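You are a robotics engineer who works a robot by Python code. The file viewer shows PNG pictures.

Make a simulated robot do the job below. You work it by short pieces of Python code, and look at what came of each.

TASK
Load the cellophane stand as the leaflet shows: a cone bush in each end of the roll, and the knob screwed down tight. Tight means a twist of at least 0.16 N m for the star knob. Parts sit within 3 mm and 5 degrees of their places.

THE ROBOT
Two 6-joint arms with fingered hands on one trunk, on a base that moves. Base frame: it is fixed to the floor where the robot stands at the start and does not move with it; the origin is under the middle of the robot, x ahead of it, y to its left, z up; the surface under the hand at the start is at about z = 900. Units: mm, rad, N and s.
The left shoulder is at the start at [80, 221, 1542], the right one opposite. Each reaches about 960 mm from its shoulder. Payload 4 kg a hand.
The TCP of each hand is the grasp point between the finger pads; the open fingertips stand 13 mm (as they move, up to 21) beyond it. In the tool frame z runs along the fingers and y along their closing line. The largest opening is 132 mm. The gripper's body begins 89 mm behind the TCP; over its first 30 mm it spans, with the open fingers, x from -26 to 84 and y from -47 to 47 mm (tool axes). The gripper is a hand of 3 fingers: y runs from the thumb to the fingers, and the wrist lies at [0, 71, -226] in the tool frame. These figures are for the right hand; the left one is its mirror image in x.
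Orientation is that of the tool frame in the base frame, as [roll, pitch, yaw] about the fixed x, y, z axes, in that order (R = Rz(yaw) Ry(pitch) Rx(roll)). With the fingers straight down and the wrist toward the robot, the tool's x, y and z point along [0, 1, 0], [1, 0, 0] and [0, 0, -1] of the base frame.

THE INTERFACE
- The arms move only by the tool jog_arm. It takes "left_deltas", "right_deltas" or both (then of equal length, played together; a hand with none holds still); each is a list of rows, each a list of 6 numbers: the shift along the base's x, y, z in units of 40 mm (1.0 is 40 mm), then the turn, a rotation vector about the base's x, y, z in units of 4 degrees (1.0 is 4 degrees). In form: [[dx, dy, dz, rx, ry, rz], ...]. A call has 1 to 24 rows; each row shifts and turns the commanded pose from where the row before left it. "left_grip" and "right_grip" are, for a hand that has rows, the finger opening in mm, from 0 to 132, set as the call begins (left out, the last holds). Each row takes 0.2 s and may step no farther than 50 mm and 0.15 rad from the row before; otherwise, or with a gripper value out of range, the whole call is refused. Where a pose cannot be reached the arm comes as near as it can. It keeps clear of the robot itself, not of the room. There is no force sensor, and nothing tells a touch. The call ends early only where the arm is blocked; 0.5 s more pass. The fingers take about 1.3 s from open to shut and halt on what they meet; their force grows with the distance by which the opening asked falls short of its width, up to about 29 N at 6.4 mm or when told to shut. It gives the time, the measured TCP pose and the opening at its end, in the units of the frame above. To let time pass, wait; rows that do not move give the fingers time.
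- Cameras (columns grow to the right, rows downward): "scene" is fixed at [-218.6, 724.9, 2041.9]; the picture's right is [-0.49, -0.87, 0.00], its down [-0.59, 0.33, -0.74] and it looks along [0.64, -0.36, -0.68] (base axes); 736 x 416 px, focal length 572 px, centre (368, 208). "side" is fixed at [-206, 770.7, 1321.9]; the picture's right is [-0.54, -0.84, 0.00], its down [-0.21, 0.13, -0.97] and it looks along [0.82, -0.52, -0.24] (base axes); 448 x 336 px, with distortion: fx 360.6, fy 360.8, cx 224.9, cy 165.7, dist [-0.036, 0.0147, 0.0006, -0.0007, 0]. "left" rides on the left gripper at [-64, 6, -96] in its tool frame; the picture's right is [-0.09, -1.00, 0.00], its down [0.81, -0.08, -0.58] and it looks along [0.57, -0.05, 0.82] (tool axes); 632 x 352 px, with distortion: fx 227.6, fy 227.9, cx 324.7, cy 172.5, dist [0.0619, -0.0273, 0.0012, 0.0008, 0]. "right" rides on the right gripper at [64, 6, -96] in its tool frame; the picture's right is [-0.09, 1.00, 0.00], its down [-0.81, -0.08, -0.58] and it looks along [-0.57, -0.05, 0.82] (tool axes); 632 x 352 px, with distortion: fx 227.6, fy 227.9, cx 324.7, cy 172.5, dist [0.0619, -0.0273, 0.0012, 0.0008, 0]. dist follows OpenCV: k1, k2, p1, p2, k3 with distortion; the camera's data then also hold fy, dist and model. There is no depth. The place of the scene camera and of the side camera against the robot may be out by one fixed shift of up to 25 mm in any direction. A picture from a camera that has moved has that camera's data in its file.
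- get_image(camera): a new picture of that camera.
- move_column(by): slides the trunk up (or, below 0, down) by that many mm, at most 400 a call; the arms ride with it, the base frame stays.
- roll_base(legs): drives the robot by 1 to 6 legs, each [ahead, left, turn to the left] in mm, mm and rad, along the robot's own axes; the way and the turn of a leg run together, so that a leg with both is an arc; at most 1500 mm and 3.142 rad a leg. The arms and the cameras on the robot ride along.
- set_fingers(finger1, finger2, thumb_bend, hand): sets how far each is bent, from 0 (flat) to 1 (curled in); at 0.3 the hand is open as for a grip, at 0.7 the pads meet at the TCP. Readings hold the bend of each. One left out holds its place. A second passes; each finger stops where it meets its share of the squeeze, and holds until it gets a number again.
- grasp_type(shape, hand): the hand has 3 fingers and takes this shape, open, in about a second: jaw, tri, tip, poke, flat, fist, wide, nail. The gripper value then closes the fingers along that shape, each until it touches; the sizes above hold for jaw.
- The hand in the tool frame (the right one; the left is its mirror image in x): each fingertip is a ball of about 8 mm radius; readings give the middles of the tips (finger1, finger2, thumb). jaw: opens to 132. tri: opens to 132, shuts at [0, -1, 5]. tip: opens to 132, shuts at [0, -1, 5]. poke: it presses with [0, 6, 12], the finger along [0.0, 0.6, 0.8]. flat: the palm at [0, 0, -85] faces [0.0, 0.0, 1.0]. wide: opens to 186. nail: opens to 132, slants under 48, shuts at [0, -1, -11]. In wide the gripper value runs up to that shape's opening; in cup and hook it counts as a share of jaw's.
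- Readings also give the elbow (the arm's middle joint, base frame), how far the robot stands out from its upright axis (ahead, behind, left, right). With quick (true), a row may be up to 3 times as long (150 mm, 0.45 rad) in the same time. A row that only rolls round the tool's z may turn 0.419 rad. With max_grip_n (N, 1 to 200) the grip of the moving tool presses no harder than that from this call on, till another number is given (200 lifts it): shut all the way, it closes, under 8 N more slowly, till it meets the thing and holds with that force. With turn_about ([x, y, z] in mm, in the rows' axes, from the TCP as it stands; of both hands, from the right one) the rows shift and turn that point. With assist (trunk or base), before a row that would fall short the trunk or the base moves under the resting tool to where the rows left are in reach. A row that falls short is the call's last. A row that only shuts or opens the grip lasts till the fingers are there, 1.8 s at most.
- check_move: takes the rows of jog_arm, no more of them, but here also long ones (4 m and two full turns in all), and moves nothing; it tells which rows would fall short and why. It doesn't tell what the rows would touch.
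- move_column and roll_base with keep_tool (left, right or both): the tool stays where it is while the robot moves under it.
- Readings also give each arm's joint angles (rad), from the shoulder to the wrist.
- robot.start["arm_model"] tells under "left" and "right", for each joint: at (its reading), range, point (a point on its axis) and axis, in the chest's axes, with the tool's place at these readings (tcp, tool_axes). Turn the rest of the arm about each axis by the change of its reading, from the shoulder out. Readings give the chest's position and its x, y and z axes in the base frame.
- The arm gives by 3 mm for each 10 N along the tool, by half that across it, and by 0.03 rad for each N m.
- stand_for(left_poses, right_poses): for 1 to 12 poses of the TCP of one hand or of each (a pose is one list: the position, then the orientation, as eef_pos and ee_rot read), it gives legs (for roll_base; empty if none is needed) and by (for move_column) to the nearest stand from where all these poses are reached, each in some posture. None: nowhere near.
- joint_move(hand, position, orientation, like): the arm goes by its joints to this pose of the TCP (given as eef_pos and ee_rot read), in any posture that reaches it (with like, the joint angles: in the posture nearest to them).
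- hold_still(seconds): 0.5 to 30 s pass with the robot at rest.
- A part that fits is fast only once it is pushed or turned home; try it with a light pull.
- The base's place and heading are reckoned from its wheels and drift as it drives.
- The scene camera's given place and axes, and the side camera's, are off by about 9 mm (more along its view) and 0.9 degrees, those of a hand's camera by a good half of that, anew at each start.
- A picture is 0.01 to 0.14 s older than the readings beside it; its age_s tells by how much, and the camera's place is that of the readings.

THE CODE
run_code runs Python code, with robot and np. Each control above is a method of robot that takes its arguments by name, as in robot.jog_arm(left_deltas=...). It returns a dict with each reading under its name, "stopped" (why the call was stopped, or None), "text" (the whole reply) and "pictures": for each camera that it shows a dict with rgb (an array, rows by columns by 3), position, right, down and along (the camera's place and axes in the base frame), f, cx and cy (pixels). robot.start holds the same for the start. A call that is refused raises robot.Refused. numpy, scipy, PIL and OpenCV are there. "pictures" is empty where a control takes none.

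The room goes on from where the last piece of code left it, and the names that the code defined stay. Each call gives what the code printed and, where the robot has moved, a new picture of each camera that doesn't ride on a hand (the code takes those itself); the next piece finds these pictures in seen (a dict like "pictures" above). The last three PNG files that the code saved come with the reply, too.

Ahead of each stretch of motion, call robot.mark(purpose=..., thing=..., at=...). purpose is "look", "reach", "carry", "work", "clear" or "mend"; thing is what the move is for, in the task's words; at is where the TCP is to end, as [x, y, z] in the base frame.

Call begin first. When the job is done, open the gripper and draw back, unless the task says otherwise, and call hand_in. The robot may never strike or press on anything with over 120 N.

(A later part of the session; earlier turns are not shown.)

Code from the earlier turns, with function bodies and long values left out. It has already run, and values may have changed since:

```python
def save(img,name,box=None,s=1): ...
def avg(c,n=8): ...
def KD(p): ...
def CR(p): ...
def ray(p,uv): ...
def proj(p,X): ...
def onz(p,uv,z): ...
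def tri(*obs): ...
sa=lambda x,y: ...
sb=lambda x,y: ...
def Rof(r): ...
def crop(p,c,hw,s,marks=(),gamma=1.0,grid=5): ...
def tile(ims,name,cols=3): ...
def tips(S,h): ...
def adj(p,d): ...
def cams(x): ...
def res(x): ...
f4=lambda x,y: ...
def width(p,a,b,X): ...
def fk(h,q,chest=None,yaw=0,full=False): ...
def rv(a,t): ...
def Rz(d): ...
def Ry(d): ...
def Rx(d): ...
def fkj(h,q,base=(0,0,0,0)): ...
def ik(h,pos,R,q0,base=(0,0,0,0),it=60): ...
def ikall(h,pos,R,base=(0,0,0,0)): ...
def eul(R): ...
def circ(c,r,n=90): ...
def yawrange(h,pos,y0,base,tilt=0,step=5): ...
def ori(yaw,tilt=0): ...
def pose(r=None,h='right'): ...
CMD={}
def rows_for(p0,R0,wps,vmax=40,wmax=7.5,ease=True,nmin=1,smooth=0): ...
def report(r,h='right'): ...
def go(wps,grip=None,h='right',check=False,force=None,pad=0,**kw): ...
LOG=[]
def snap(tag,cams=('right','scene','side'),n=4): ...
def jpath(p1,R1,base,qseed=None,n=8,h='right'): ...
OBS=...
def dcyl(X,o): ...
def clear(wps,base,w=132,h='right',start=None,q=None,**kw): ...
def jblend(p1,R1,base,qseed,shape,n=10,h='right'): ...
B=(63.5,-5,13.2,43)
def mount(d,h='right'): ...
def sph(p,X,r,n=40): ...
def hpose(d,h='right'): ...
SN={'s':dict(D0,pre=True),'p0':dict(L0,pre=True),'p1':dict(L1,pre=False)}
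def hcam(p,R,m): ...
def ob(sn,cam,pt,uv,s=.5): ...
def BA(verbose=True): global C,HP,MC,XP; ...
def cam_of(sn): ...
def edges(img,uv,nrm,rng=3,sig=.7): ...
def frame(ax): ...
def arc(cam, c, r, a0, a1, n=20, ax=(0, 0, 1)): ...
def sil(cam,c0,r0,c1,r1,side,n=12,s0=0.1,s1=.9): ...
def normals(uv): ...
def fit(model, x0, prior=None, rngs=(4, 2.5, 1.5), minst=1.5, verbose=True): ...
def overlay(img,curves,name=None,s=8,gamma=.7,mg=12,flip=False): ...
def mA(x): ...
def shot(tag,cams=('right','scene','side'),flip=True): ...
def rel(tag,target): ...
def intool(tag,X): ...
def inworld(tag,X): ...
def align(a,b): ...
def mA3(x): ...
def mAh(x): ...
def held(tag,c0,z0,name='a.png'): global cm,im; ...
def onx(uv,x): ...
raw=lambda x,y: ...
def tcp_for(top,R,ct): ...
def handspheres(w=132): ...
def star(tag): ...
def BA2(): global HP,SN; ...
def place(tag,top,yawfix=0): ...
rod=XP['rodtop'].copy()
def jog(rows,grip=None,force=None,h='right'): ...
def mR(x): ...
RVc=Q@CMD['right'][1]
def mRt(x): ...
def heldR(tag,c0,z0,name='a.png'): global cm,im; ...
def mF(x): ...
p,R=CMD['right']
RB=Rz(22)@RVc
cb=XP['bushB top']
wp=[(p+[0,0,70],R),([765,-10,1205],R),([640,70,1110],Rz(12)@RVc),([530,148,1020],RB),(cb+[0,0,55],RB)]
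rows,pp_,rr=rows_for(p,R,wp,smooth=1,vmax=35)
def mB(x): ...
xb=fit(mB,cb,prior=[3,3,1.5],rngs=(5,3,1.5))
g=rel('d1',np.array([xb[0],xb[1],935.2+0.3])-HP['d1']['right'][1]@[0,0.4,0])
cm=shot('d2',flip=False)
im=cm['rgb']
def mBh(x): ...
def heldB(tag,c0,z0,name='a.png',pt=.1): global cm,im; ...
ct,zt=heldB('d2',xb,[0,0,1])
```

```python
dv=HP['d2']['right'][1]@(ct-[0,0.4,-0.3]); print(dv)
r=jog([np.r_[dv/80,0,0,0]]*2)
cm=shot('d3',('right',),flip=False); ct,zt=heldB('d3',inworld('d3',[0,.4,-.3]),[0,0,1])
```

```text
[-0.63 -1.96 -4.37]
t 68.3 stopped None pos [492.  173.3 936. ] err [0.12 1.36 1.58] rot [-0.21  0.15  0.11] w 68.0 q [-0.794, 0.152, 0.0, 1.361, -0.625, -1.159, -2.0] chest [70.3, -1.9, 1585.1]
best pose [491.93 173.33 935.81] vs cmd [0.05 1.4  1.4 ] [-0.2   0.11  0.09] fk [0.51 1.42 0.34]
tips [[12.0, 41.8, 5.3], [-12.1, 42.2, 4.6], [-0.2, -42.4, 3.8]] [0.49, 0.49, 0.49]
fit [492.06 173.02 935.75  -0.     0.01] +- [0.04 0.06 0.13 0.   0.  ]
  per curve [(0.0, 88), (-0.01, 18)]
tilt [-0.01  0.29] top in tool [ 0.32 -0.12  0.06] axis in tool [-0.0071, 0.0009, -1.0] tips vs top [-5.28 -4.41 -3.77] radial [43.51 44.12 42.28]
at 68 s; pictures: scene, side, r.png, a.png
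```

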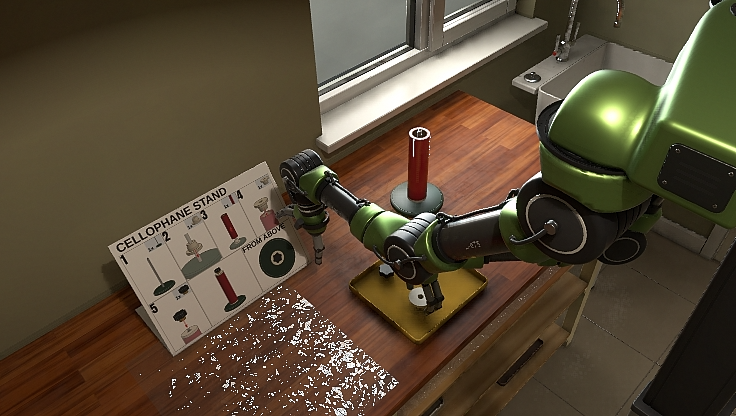

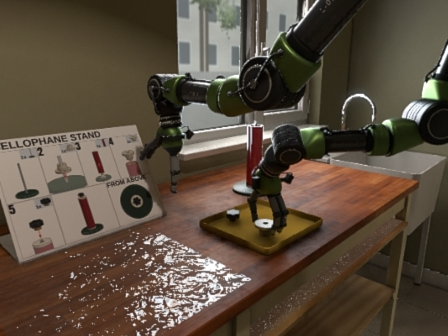

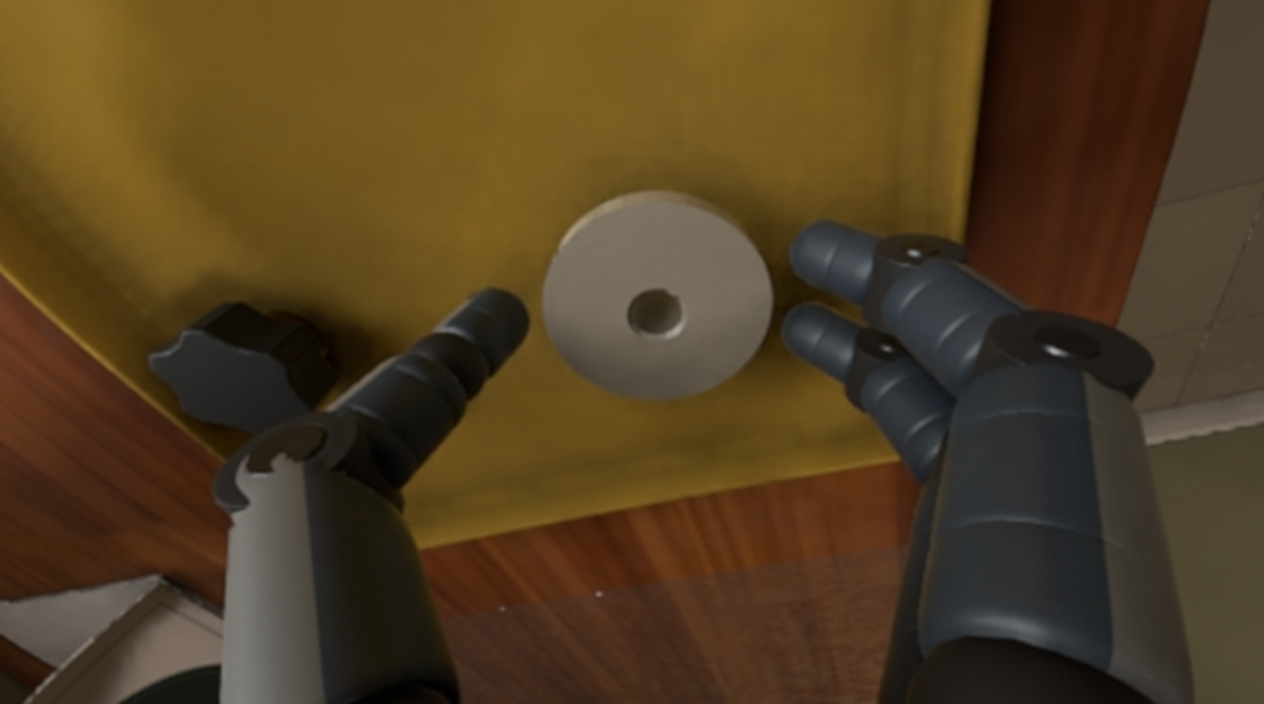

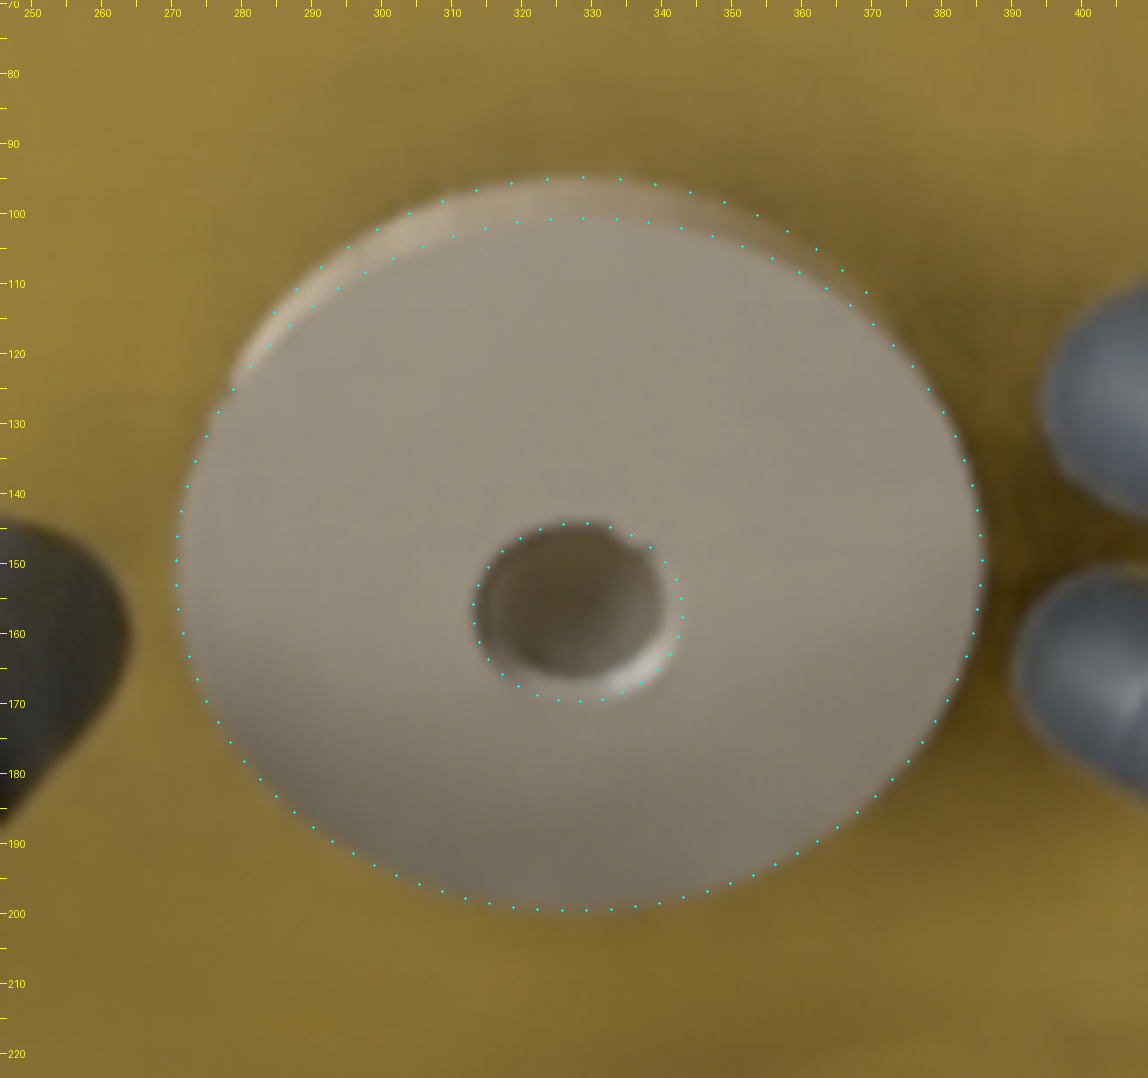

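```python
r=jog([[0]*6]*3,grip=0,force=12)
cm=shot('d4',('right',),flip=False)
def mBh(x):
    c=x[:3]; z=np.array([x[3],x[4],1.]); z/=np.linalg.norm(z)
    return [(im,arc(cm,c,29.2,-50,65,40,z)),(im,arc(cm,c,29.2,125,230,40,z)),(im,arc(cm,c-8*z,29.2,-45,45,20,z)),(im,arc(cm,c,7.7,-180,180,20,z))]
ct,zt=heldB('d4',inworld('d4',ct),[0,0,1],'b.png')
```

```text
t 69.9 stopped None pos [491.9 173.4 935.8] err [0.02 1.46 1.38] rot [-0.21  0.15  0.11] w 50.9 q [-0.796, 0.152, 0.0, 1.36, -0.625, -1.159, -2.0] chest [70.3, -1.8, 1585.1]
best pose [491.83 173.43 935.61] vs cmd [-0.05  1.5   1.2 ] [-0.2   0.12  0.09] fk [-0.38  1.77 -0.04]
tips [[11.9, 34.2, 5.0], [-11.5, 33.6, 4.8], [0.2, -33.3, 4.4]] [0.55, 0.54, 0.55]
fit [491.66 174.05 933.96   0.04  -0.06] +- [0.09 0.14 0.39 0.01 0.01]
  per curve [(-0.22, 20), (0.0, 40), (0.44, 18), (0.59, 9)]
tilt [ 2.28 -3.67] top in tool [-0.62  0.14  1.66] axis in tool [0.0632, -0.0362, -0.9973] tips vs top [-3.77 -5.03 -1.48] radial [36.24 34.96 33.53]
at 70 s; pictures: scene, side, r.png, b.png
```

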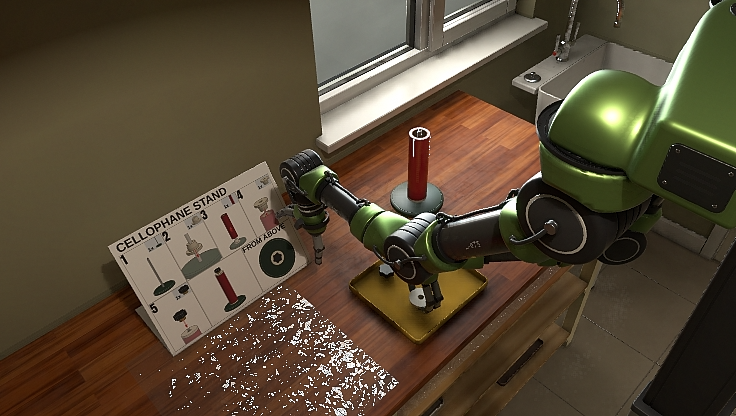

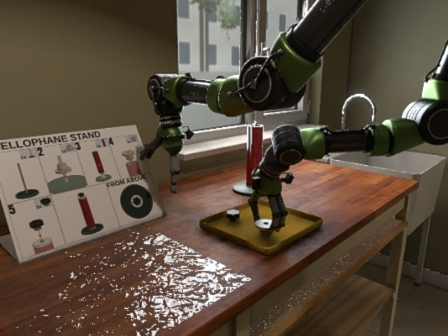

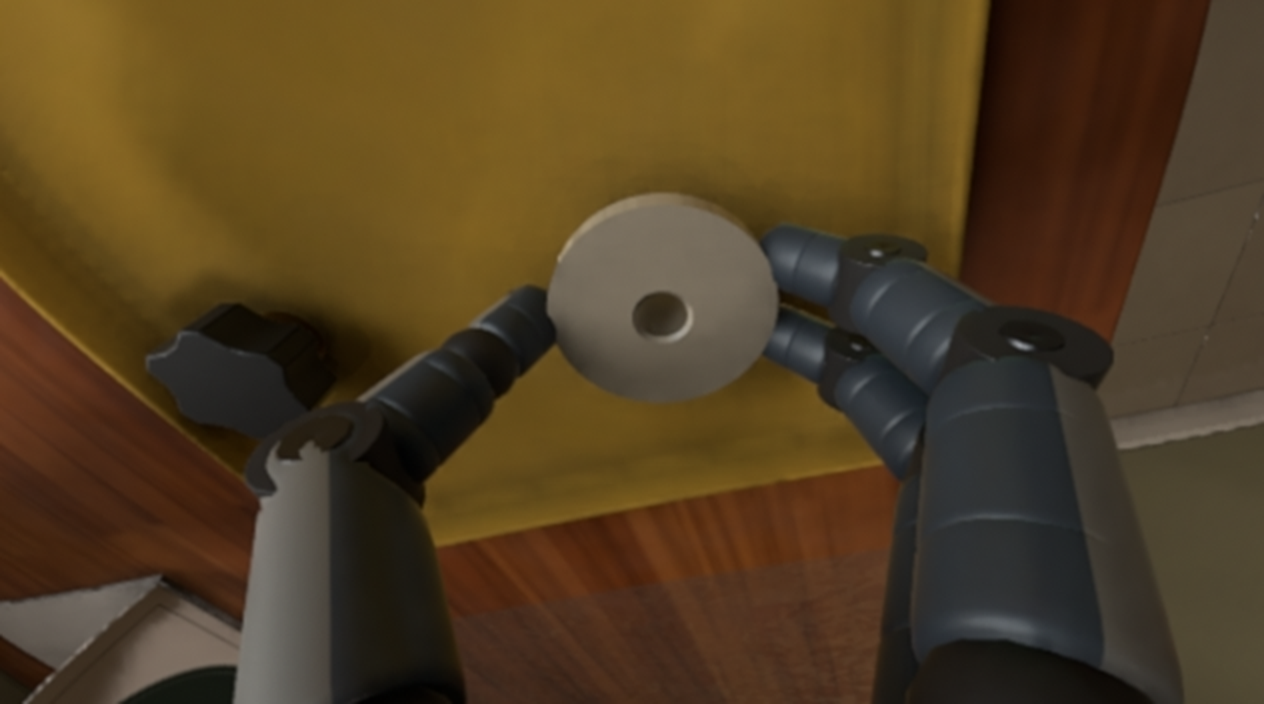

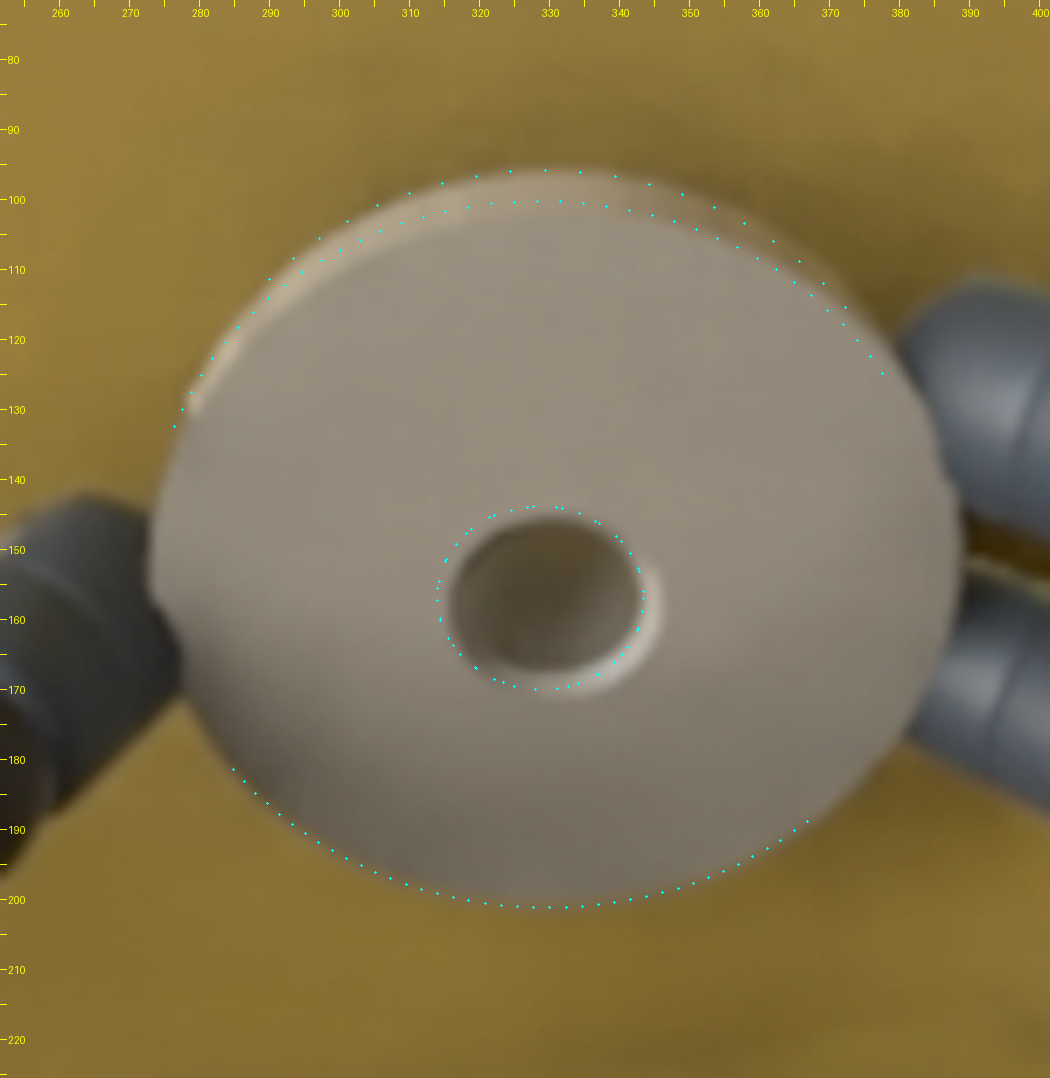

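```python
def mBh(x):
    c=x[:3]; z=np.array([x[3],x[4],1.]); z/=np.linalg.norm(z)
    return [(im,arc(cm,c,29.2,-88,-62,12,z)),(im,arc(cm,c,29.2,62,82,12,z)),(im,arc(cm,c,29.2,115,260,50,z)),(im,arc(cm,c-8*z,29.2,-55,55,40,z))]
ct,zt=heldB('d4',inworld('d4',[0,1,0]),[0,0,1],'b.png',.03)
robot.mark(purpose='carry',thing='upper cone bush',at=[827,-37,1153])
r=go([(CMD['right'][0]+[6,-4,55],RB)],vmax=16)
cm=shot('d5',('right',),flip=False)
ct,zt=heldB('d5',inworld('d5',ct),HP['d5']['right'][1]@zt,'a.png',.03)
```

```text
fit [490.74 173.57 935.99   0.    -0.  ] +- [0.05 0.06 0.16 0.   0.01]
  per curve [(-0.21, 12), (-0.0, 12), (-0.0, 49), (0.01, 35)]
tilt [ 0.09 -0.21] top in tool [-0.18  1.08 -0.37] axis in tool [0.0017, -0.0004, -1.0] tips vs top [-5.36 -5.2  -4.76] radial [35.26 34.43 34.38]
t 71.4 stopped None pos [497.5 168.8 988.4] err [-0.38  0.86 -1.02] rot [-0.21  0.14  0.22] w 50.9 q [-0.777, 0.136, 0.0, 1.536, -0.585, -1.279, -2.114] chest [70.4, -1.9, 1585.1]
best pose [498.12 169.37 988.38] vs cmd [ 0.24  1.43 -1.03] [-0.17  0.13  0.17] fk [ 0.14  0.83 -1.7 ]
tips [[11.9, 34.2, 5.0], [-11.5, 33.6, 4.8], [0.2, -33.3, 4.4]] [0.55, 0.54, 0.55]
fit [497.06 169.51 988.81   0.    -0.  ] +- [0.05 0.05 0.16 0.   0.01]
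  per curve [(-0.15, 12), (-0.01, 12), (0.01, 50), (-0.0, 35)]
tilt [ 0.19 -0.08] top in tool [-0.18  1.05 -0.43] axis in tool [-0.0012, -0.0019, -1.0] tips vs top [-5.51 -5.28 -4.76] radial [35.27 34.45 34.36]
at 71 s; pictures: scene, side, b.png, r.png, a.png
```

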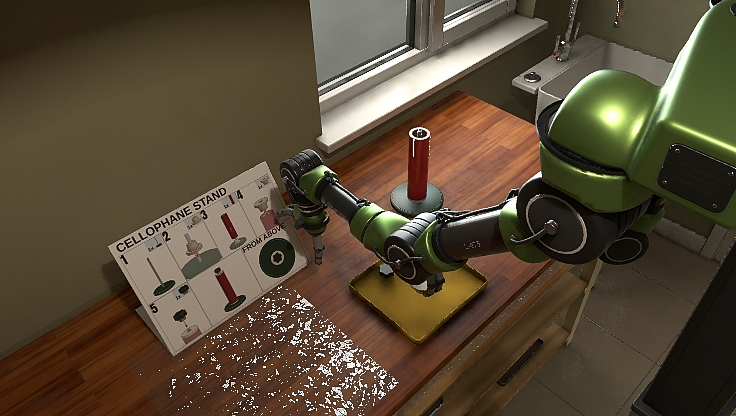

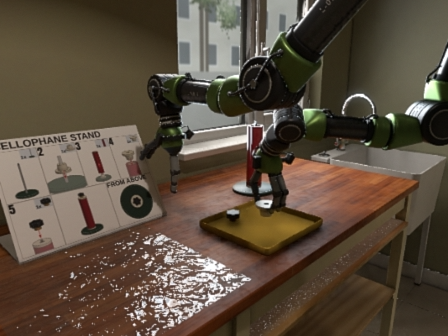

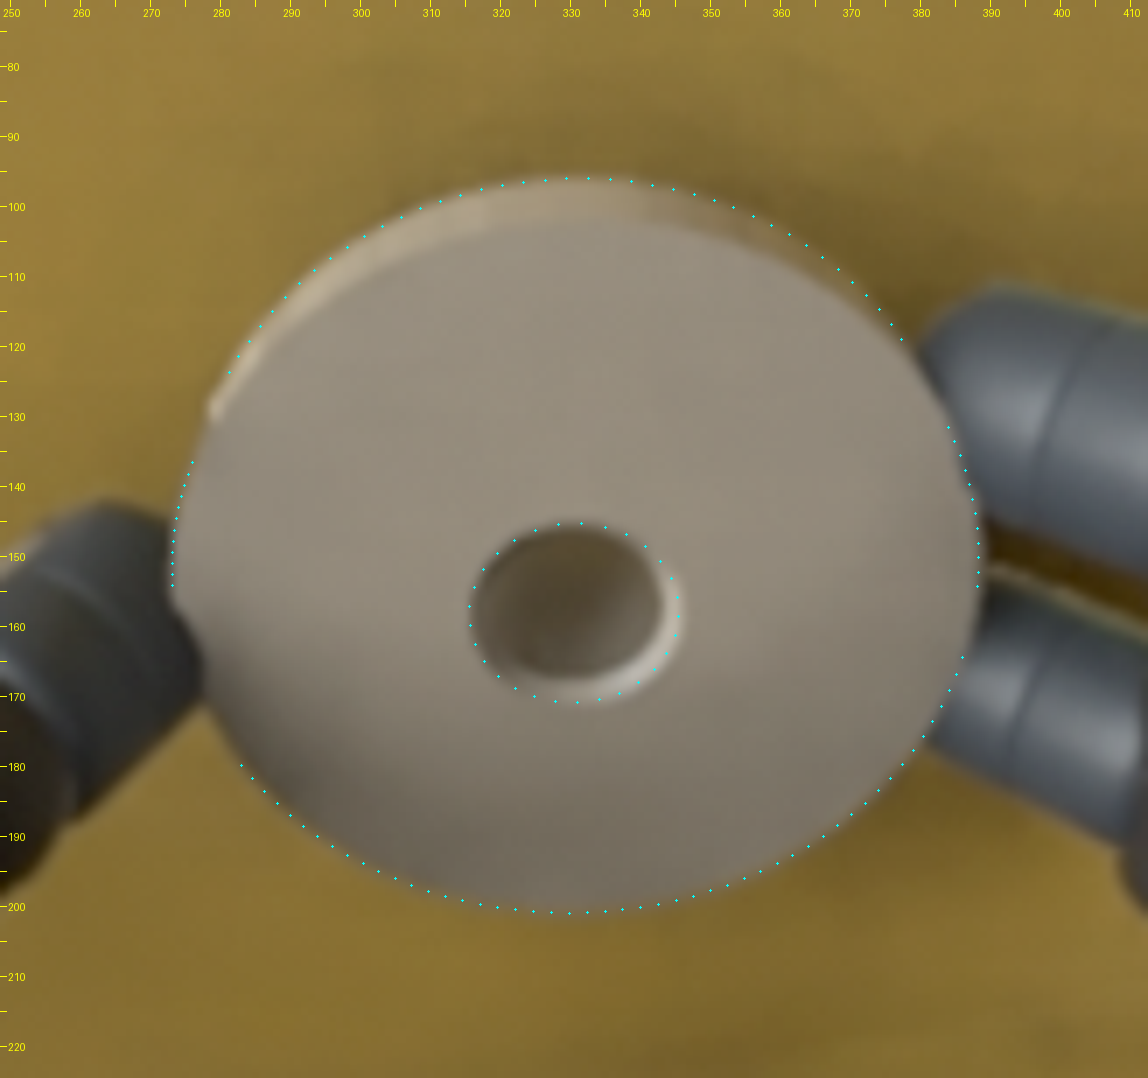

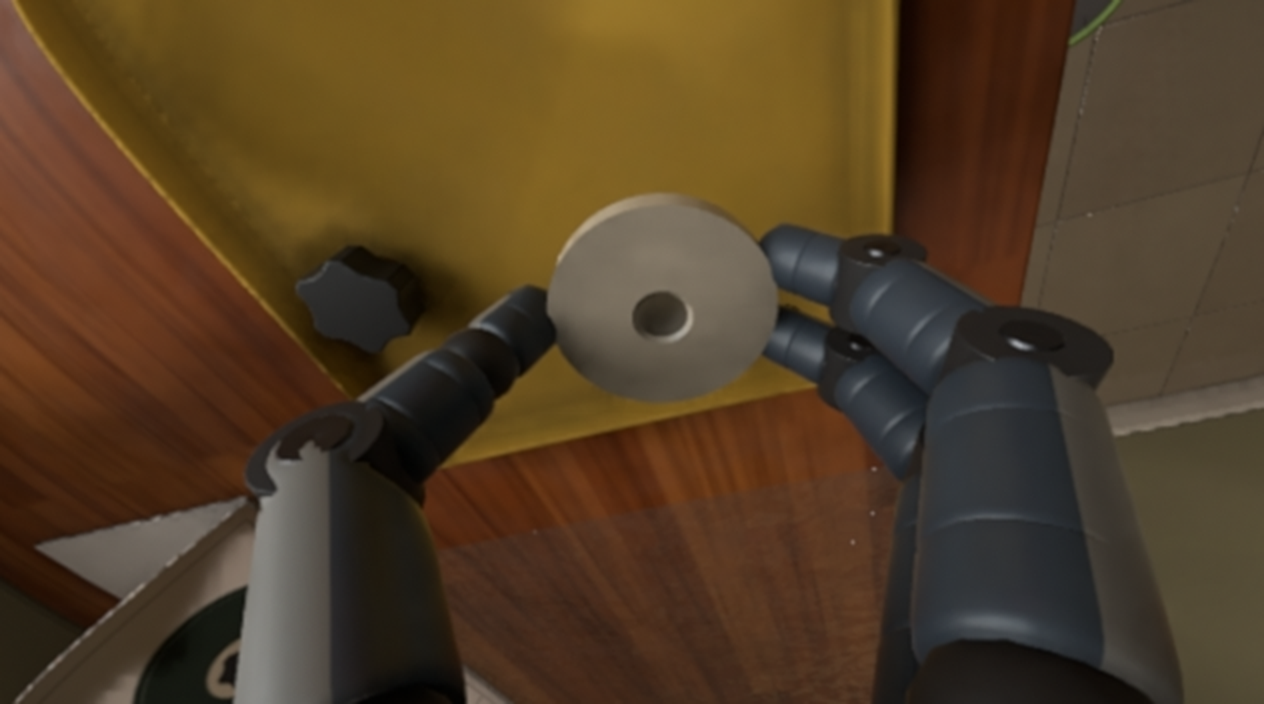

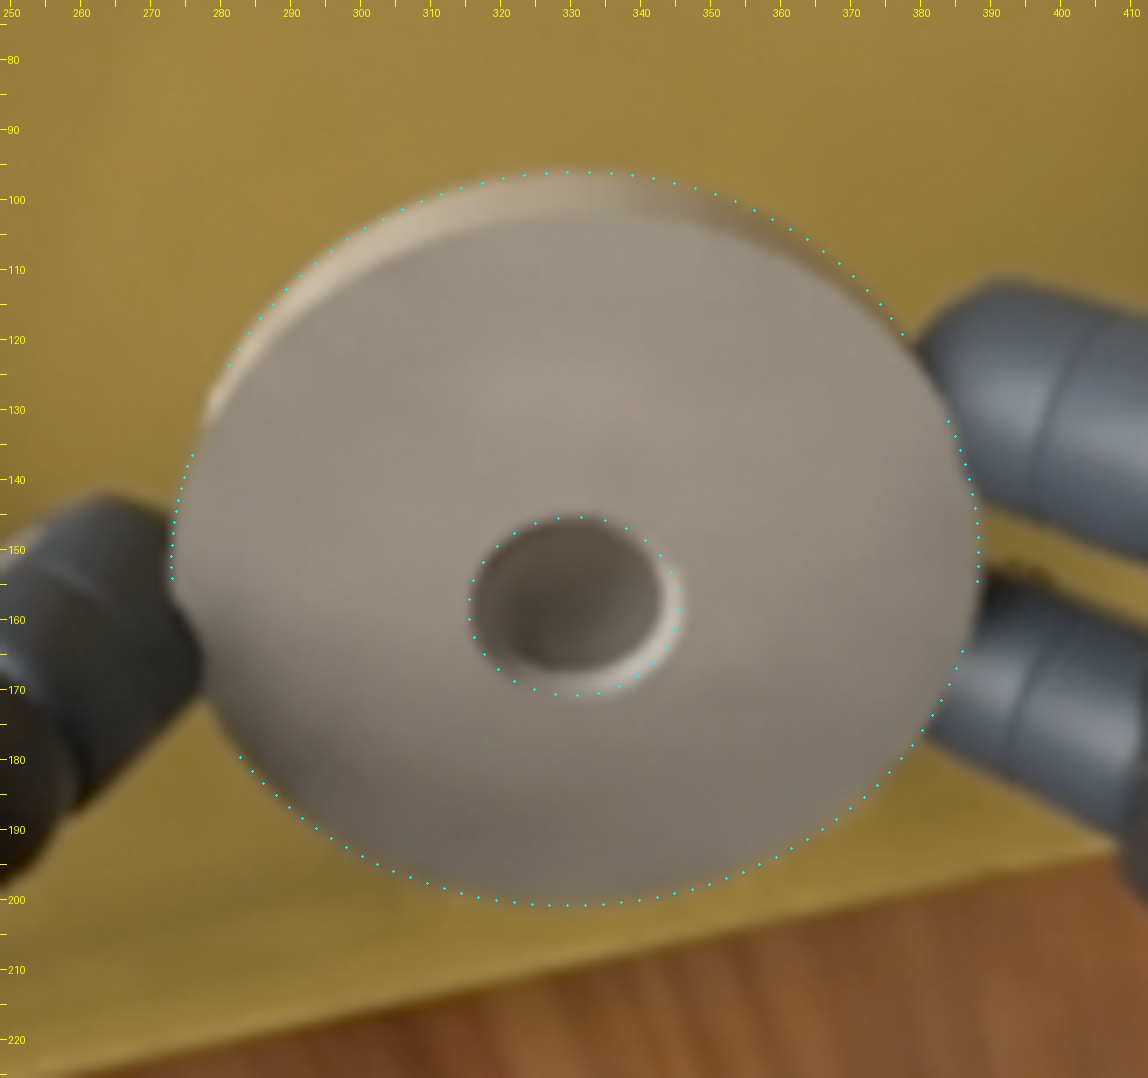

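```python
tc=hcam(np.zeros(3),np.eye(3),MC)
tip9=onz(tc,(330.2,213.5),-22.9-15.8); print('rod tip in tool at c9',tip9)
c9=[d for d in LOG if d['tag']=='c9'][0]['cmd']; R9=HP['c9']['right'][1]
ROD_CMD=c9[0]+R9@tip9; print(ROD_CMD,inworld('c9',tip9))
p2=ROD_CMD+[0,0,52]-R9@ct; EXTRA=[[0,0,4,30],[0,0,20,18]]; OBS.pop('B',None)
p,R=CMD['right']
wp=[([540,138,1040],RB),([640,70,1140],Rz(12)@RVc),([745,2,1212],RVc),(p2,RVc)]
clear(wp,B,57,smooth=1); go(wp,check=True,smooth=1,vmax=32)
r=go(wp,smooth=1,vmax=32,pad=1)
cm=shot('d6',flip=False)
ct,zt=heldB('d6',inworld('d6',ct),HP['d6']['right'][1]@zt,'a.png',.03)
def mRn(x): return [(im,arc(cm,[x[0],x[1],1144.8],28.65,-50,50,40)),(im,arc(cm,[x[0],x[1],1144.8],21.64,-40,40,30))]
xn=fit(mRn,rod[:2],rngs=(3,2,1.5)); print('bush bottom',inworld('d6',ct-32*zt),'roll top',xn)
overlay(im,[c for i,c in mRn(xn)],'b.png',8,mg=30)
```

```text
rod tip in tool at c9 [ -0.56   0.06 -38.7 ]
[ 828.4   -37.27 1160.45] [ 826.88  -36.68 1160.61]
clearance {'rod': 13, 'stand': 228, 'knob': 78, 'table': 50, 'cone': 226, 'roll': 29} unreached [] of 26 q end [-0.09  0.7   0.    1.32 -0.41 -1.45 -2.54]
17 rows every row is in reach
right fingertips at the last pose, as now bent (base frame): [[792.0, -37.0, 1207.0], [801.0, -14.0, 1207.0], [860.0, -48.0, 1208.0]]
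t 76.0 stopped None pos [ 830.7  -36.  1211.9] err [ 1.38  1.8  -0.11] rot [-0.34  0.15  0.11] w 50.8 q [-0.089, 0.703, 0.0, 1.325, -0.412, -1.452, -2.548] chest [71.1, -3.8, 1584.7]
best pose [ 830.76  -35.86 1212.51] vs cmd [1.44 1.94 0.51] [-0.26  0.16  0.12] fk [-1.05  0.26  0.81]
tips [[12.0, 32.8, 4.8], [-11.5, 33.6, 4.8], [0.2, -33.3, 4.4]] [0.55, 0.54, 0.55]
fit [ 829.88  -35.22 1213.18   -0.01   -0.  ] +- [0.06 0.05 0.15 0.   0.01]
  per curve [(-0.0, 12), (0.1, 12), (-0.0, 50), (-0.07, 34)]
tilt [-0.38 -0.01] top in tool [-0.3   1.04 -0.67] axis in tool [0.0021, 0.006, -1.0] tips vs top [-5.26 -5.3  -5.28] radial [34.09 34.46 34.31]
fit [827.3  -35.91] +- [0.09 0.07]
  per curve [(-0.23, 37), (0.33, 30)]
bush bottom [ 830.09  -35.22 1181.19] roll top [827.3  -35.91]
at 76 s; pictures: scene, side, r.png, a.png, b.png
```

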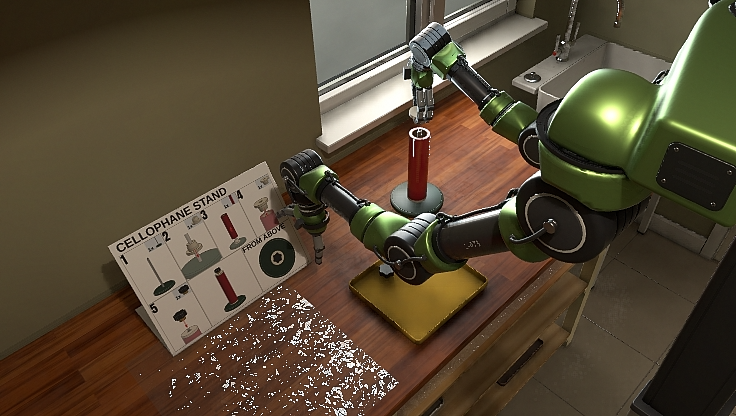

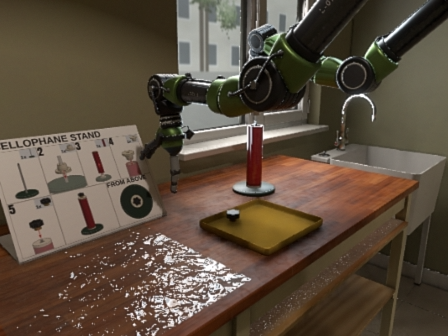

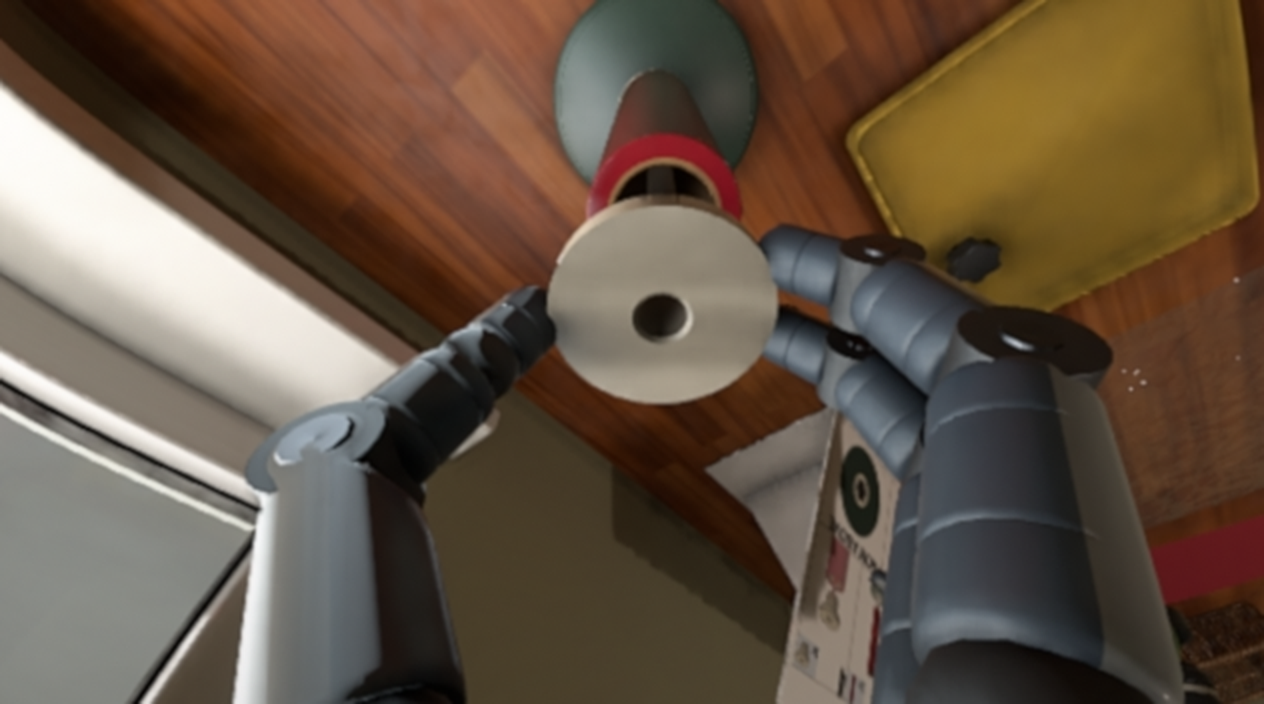

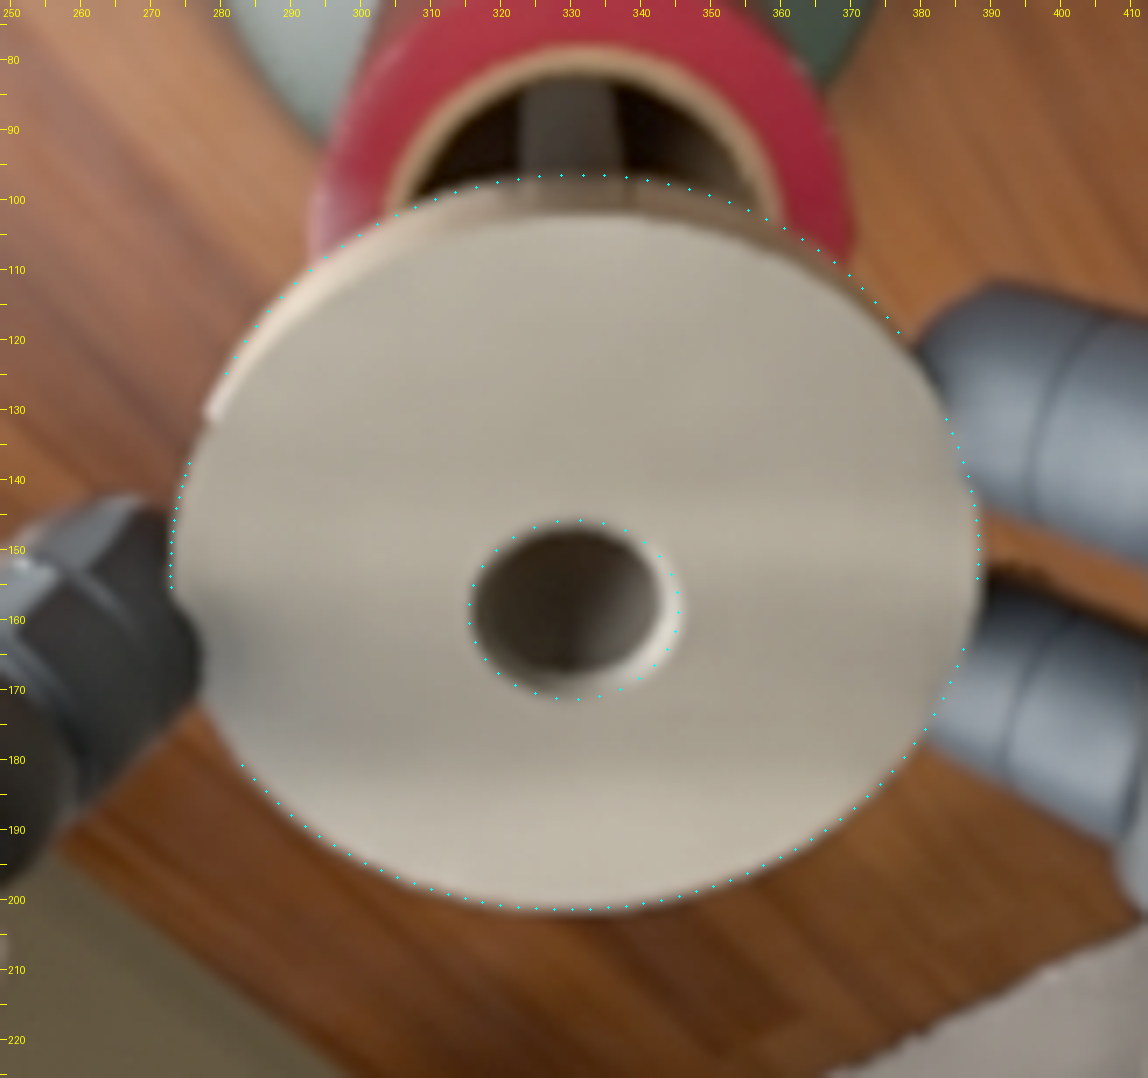

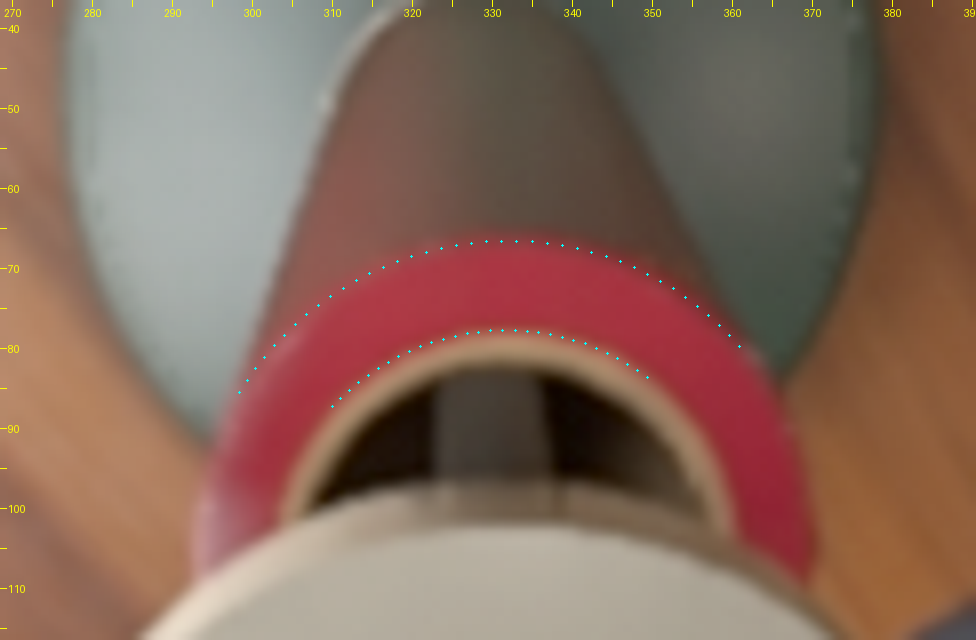

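```python
r=jog([[-.7/40,-.45/40,-6/40,0,0,0],[-.7/40,-.45/40,-5/40,0,0,0],[0,0,-3/40,0,0,0]])
cm=shot('d7',flip=False)
ct,zt=heldB('d7',inworld('d7',ct),HP['d7']['right'][1]@zt,'a.png',.02)
def mRn(x): return [(im,arc(cm,[x[0],x[1],1144.8],28.65,-65,65,50)),(im,arc(cm,[x[0],x[1],1144.8],21.64,-40,40,30))]
xn=fit(mRn,rod[:2],rngs=(3,2,1.5)); print('bush bottom',inworld('d7',ct-32*zt),'roll top',xn)
overlay(im,[c for i,c in mRn(xn)]+[sil(cm,[xn[0]+.43,xn[1]-.39,1100],6,[xn[0]+.43,xn[1]-.39,1150],6,s) for s in(1,-1)],'b.png',8,mg=30)
```

```text
t 77.3 stopped None pos [ 828.   -37.1 1198.3] err [0.08 1.6  0.29] rot [-0.34  0.15  0.11] w 50.8 q [-0.091, 0.684, 0.0, 1.318, -0.414, -1.428, -2.536] chest [71.1, -3.8, 1584.7]
best pose [ 828.14  -36.2  1198.98] vs cmd [0.22 2.5  0.97] [-0.25  0.12  0.13] fk [-1.84  1.76  1.28]
tips [[12.0, 32.8, 4.8], [-11.5, 33.6, 4.8], [0.2, -33.3, 4.4]] [0.55, 0.54, 0.55]
fit [ 827.27  -35.54 1199.6    -0.01   -0.  ] +- [0.06 0.05 0.15 0.   0.01]
  per curve [(-0.08, 12), (0.04, 12), (-0.0, 50), (-0.08, 32)]
tilt [-0.39 -0.04] top in tool [-0.33  1.04 -0.62] axis in tool [0.0022, 0.0056, -1.0] tips vs top [-5.22 -5.27 -5.22] radial [34.1  34.44 34.32]
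fit [826.9  -36.31] +- [0.07 0.06]
  per curve [(-0.2, 39), (0.19, 30)]
bush bottom [ 827.49  -35.52 1167.6 ] roll top [826.9  -36.31]
at 77 s; pictures: scene, side, r.png, a.png, b.png
```

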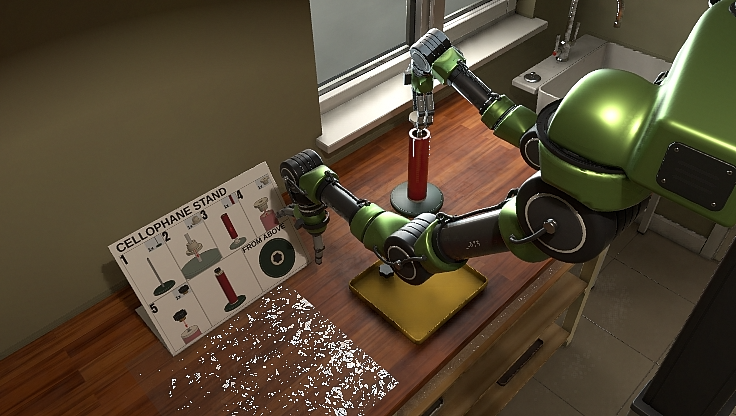

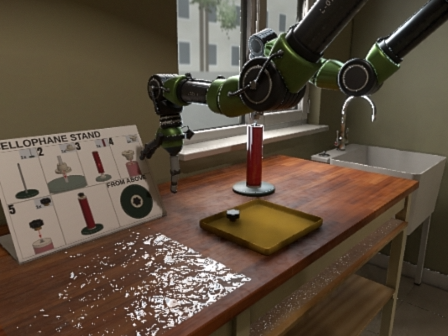

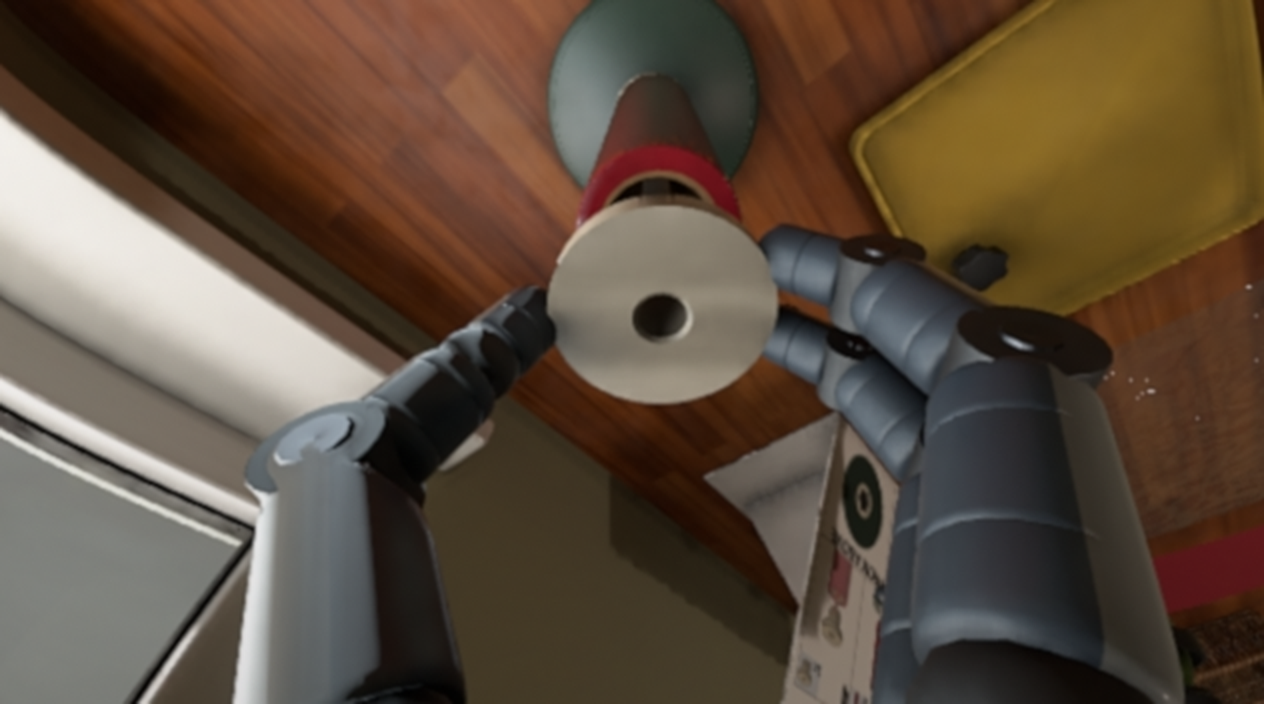

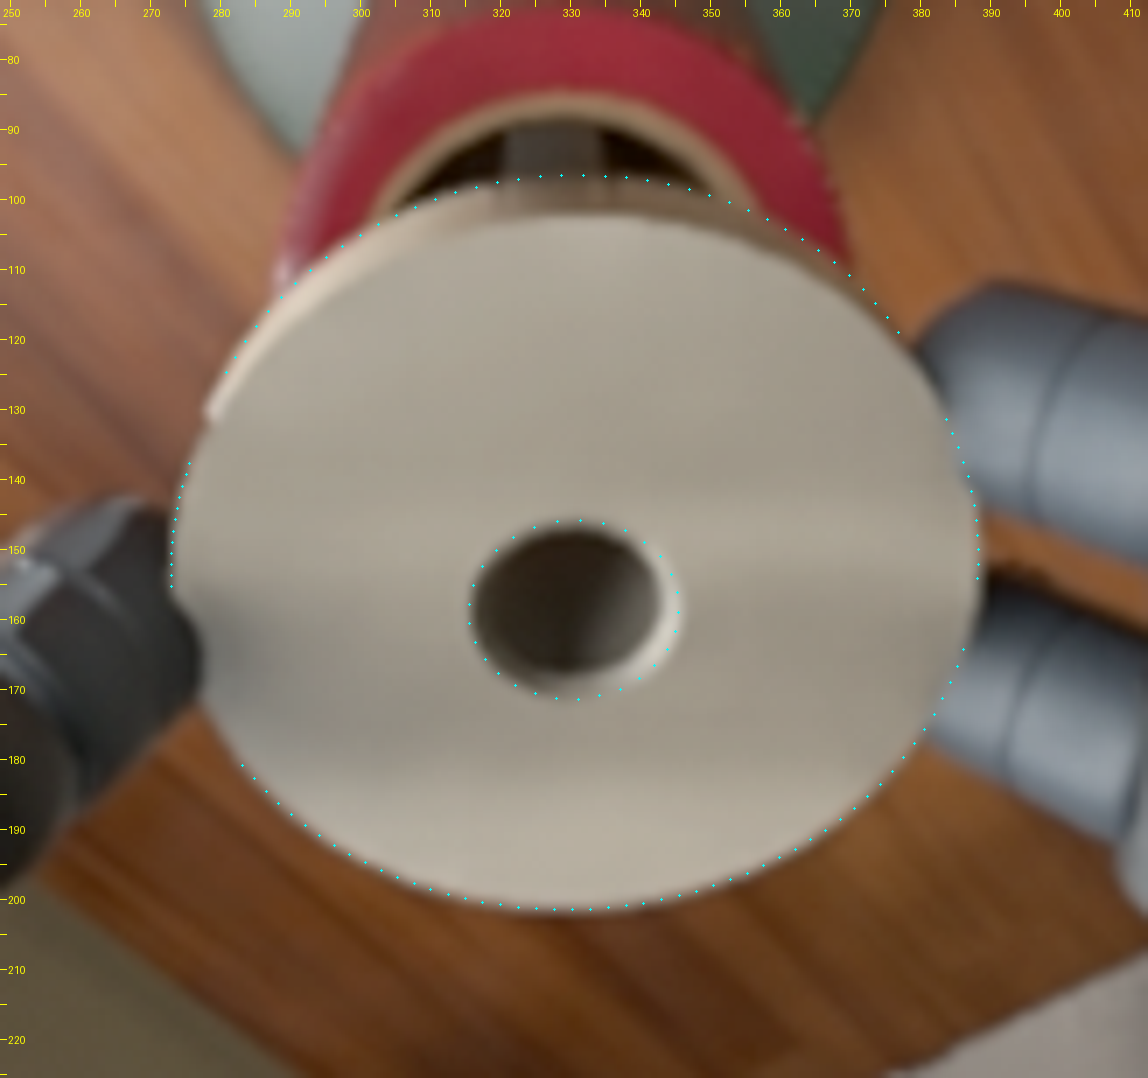

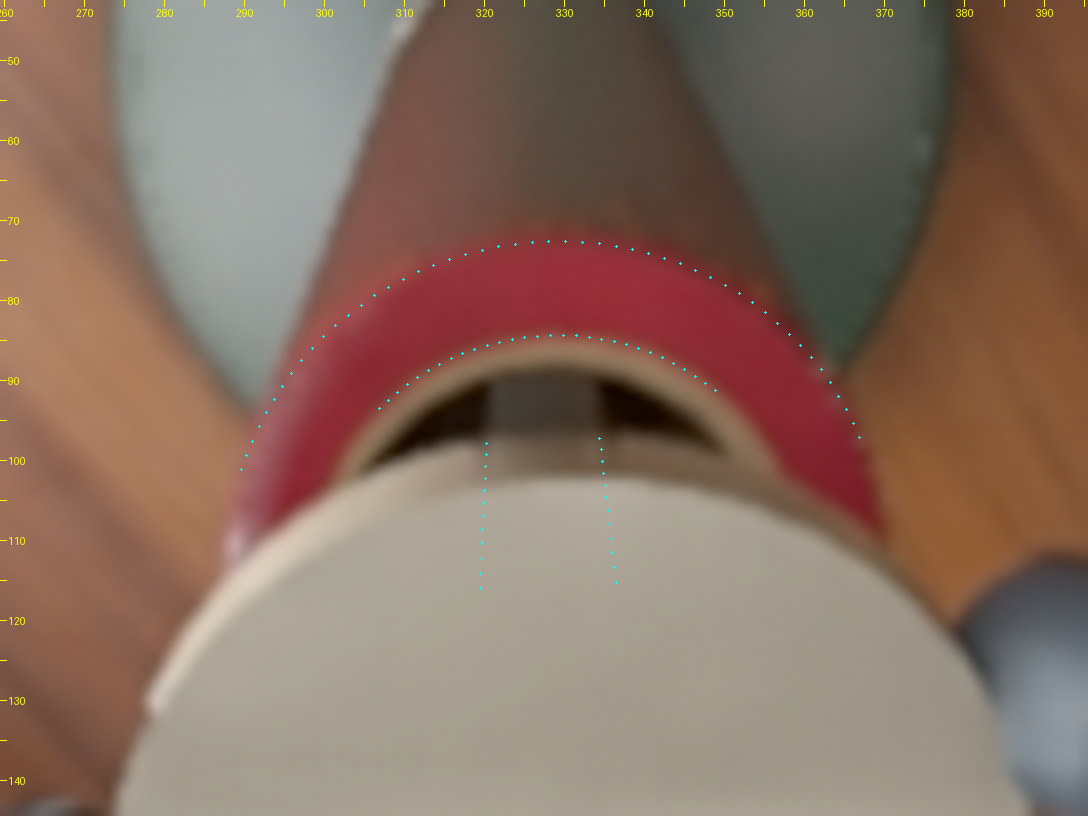

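```python
r=jog([[-.3/40,-.9/40,-3/40,0,0,0]]+[[0,0,-d/40,0,0,0] for d in (4,4,4,3,3)])
cm=shot('d8',('right',),flip=False)
ct8,zt8=heldB('d8',inworld('d8',ct),HP['d8']['right'][1]@zt,'a.png',.02); print(ct8-ct)
def mRn(x): return [(im,arc(cm,[x[0],x[1],1144.8],28.65,-55,55,50))]
xn=fit(mRn,rod[:2],rngs=(3,2,1.5)); print('bush bottom',inworld('d8',ct8-32*zt8),'roll top',xn)
```

```text
t 79.2 stopped None pos [ 827.5  -36.7 1177.2] err [-0.12  2.9   0.19] rot [-0.23  0.11  0.11] w 50.8 q [-0.089, 0.661, 0.0, 1.293, -0.417, -1.386, -2.519] chest [71.2, -3.7, 1584.7]
best pose [ 827.39  -36.55 1177.41] vs cmd [-0.23  3.05  0.4 ] [-0.18  0.13  0.1 ] fk [-3.02  0.68  0.3 ]
tips [[12.0, 32.8, 4.8], [-11.5, 33.6, 4.8], [0.2, -33.3, 4.4]] [0.55, 0.55, 0.55]
fit [ 826.54  -35.97 1178.03   -0.01   -0.02] +- [0.06 0.05 0.16 0.   0.01]
  per curve [(0.03, 12), (0.1, 12), (-0.02, 50), (-0.06, 34)]
tilt [-0.77 -1.14] top in tool [-0.25  1.   -0.63] axis in tool [0.0215, 0.0058, -0.9998] tips vs top [-4.98 -5.48 -5.22] radial [34.15 34.48 34.27]
[ 0.07 -0.05 -0.  ]
fit [826.5  -35.73] +- [0.08 0.07]
  per curve [(-0.03, 42)]
bush bottom [ 826.97  -35.34 1146.04] roll top [826.5  -35.73]
at 79 s; pictures: scene, side, r.png, a.png
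```

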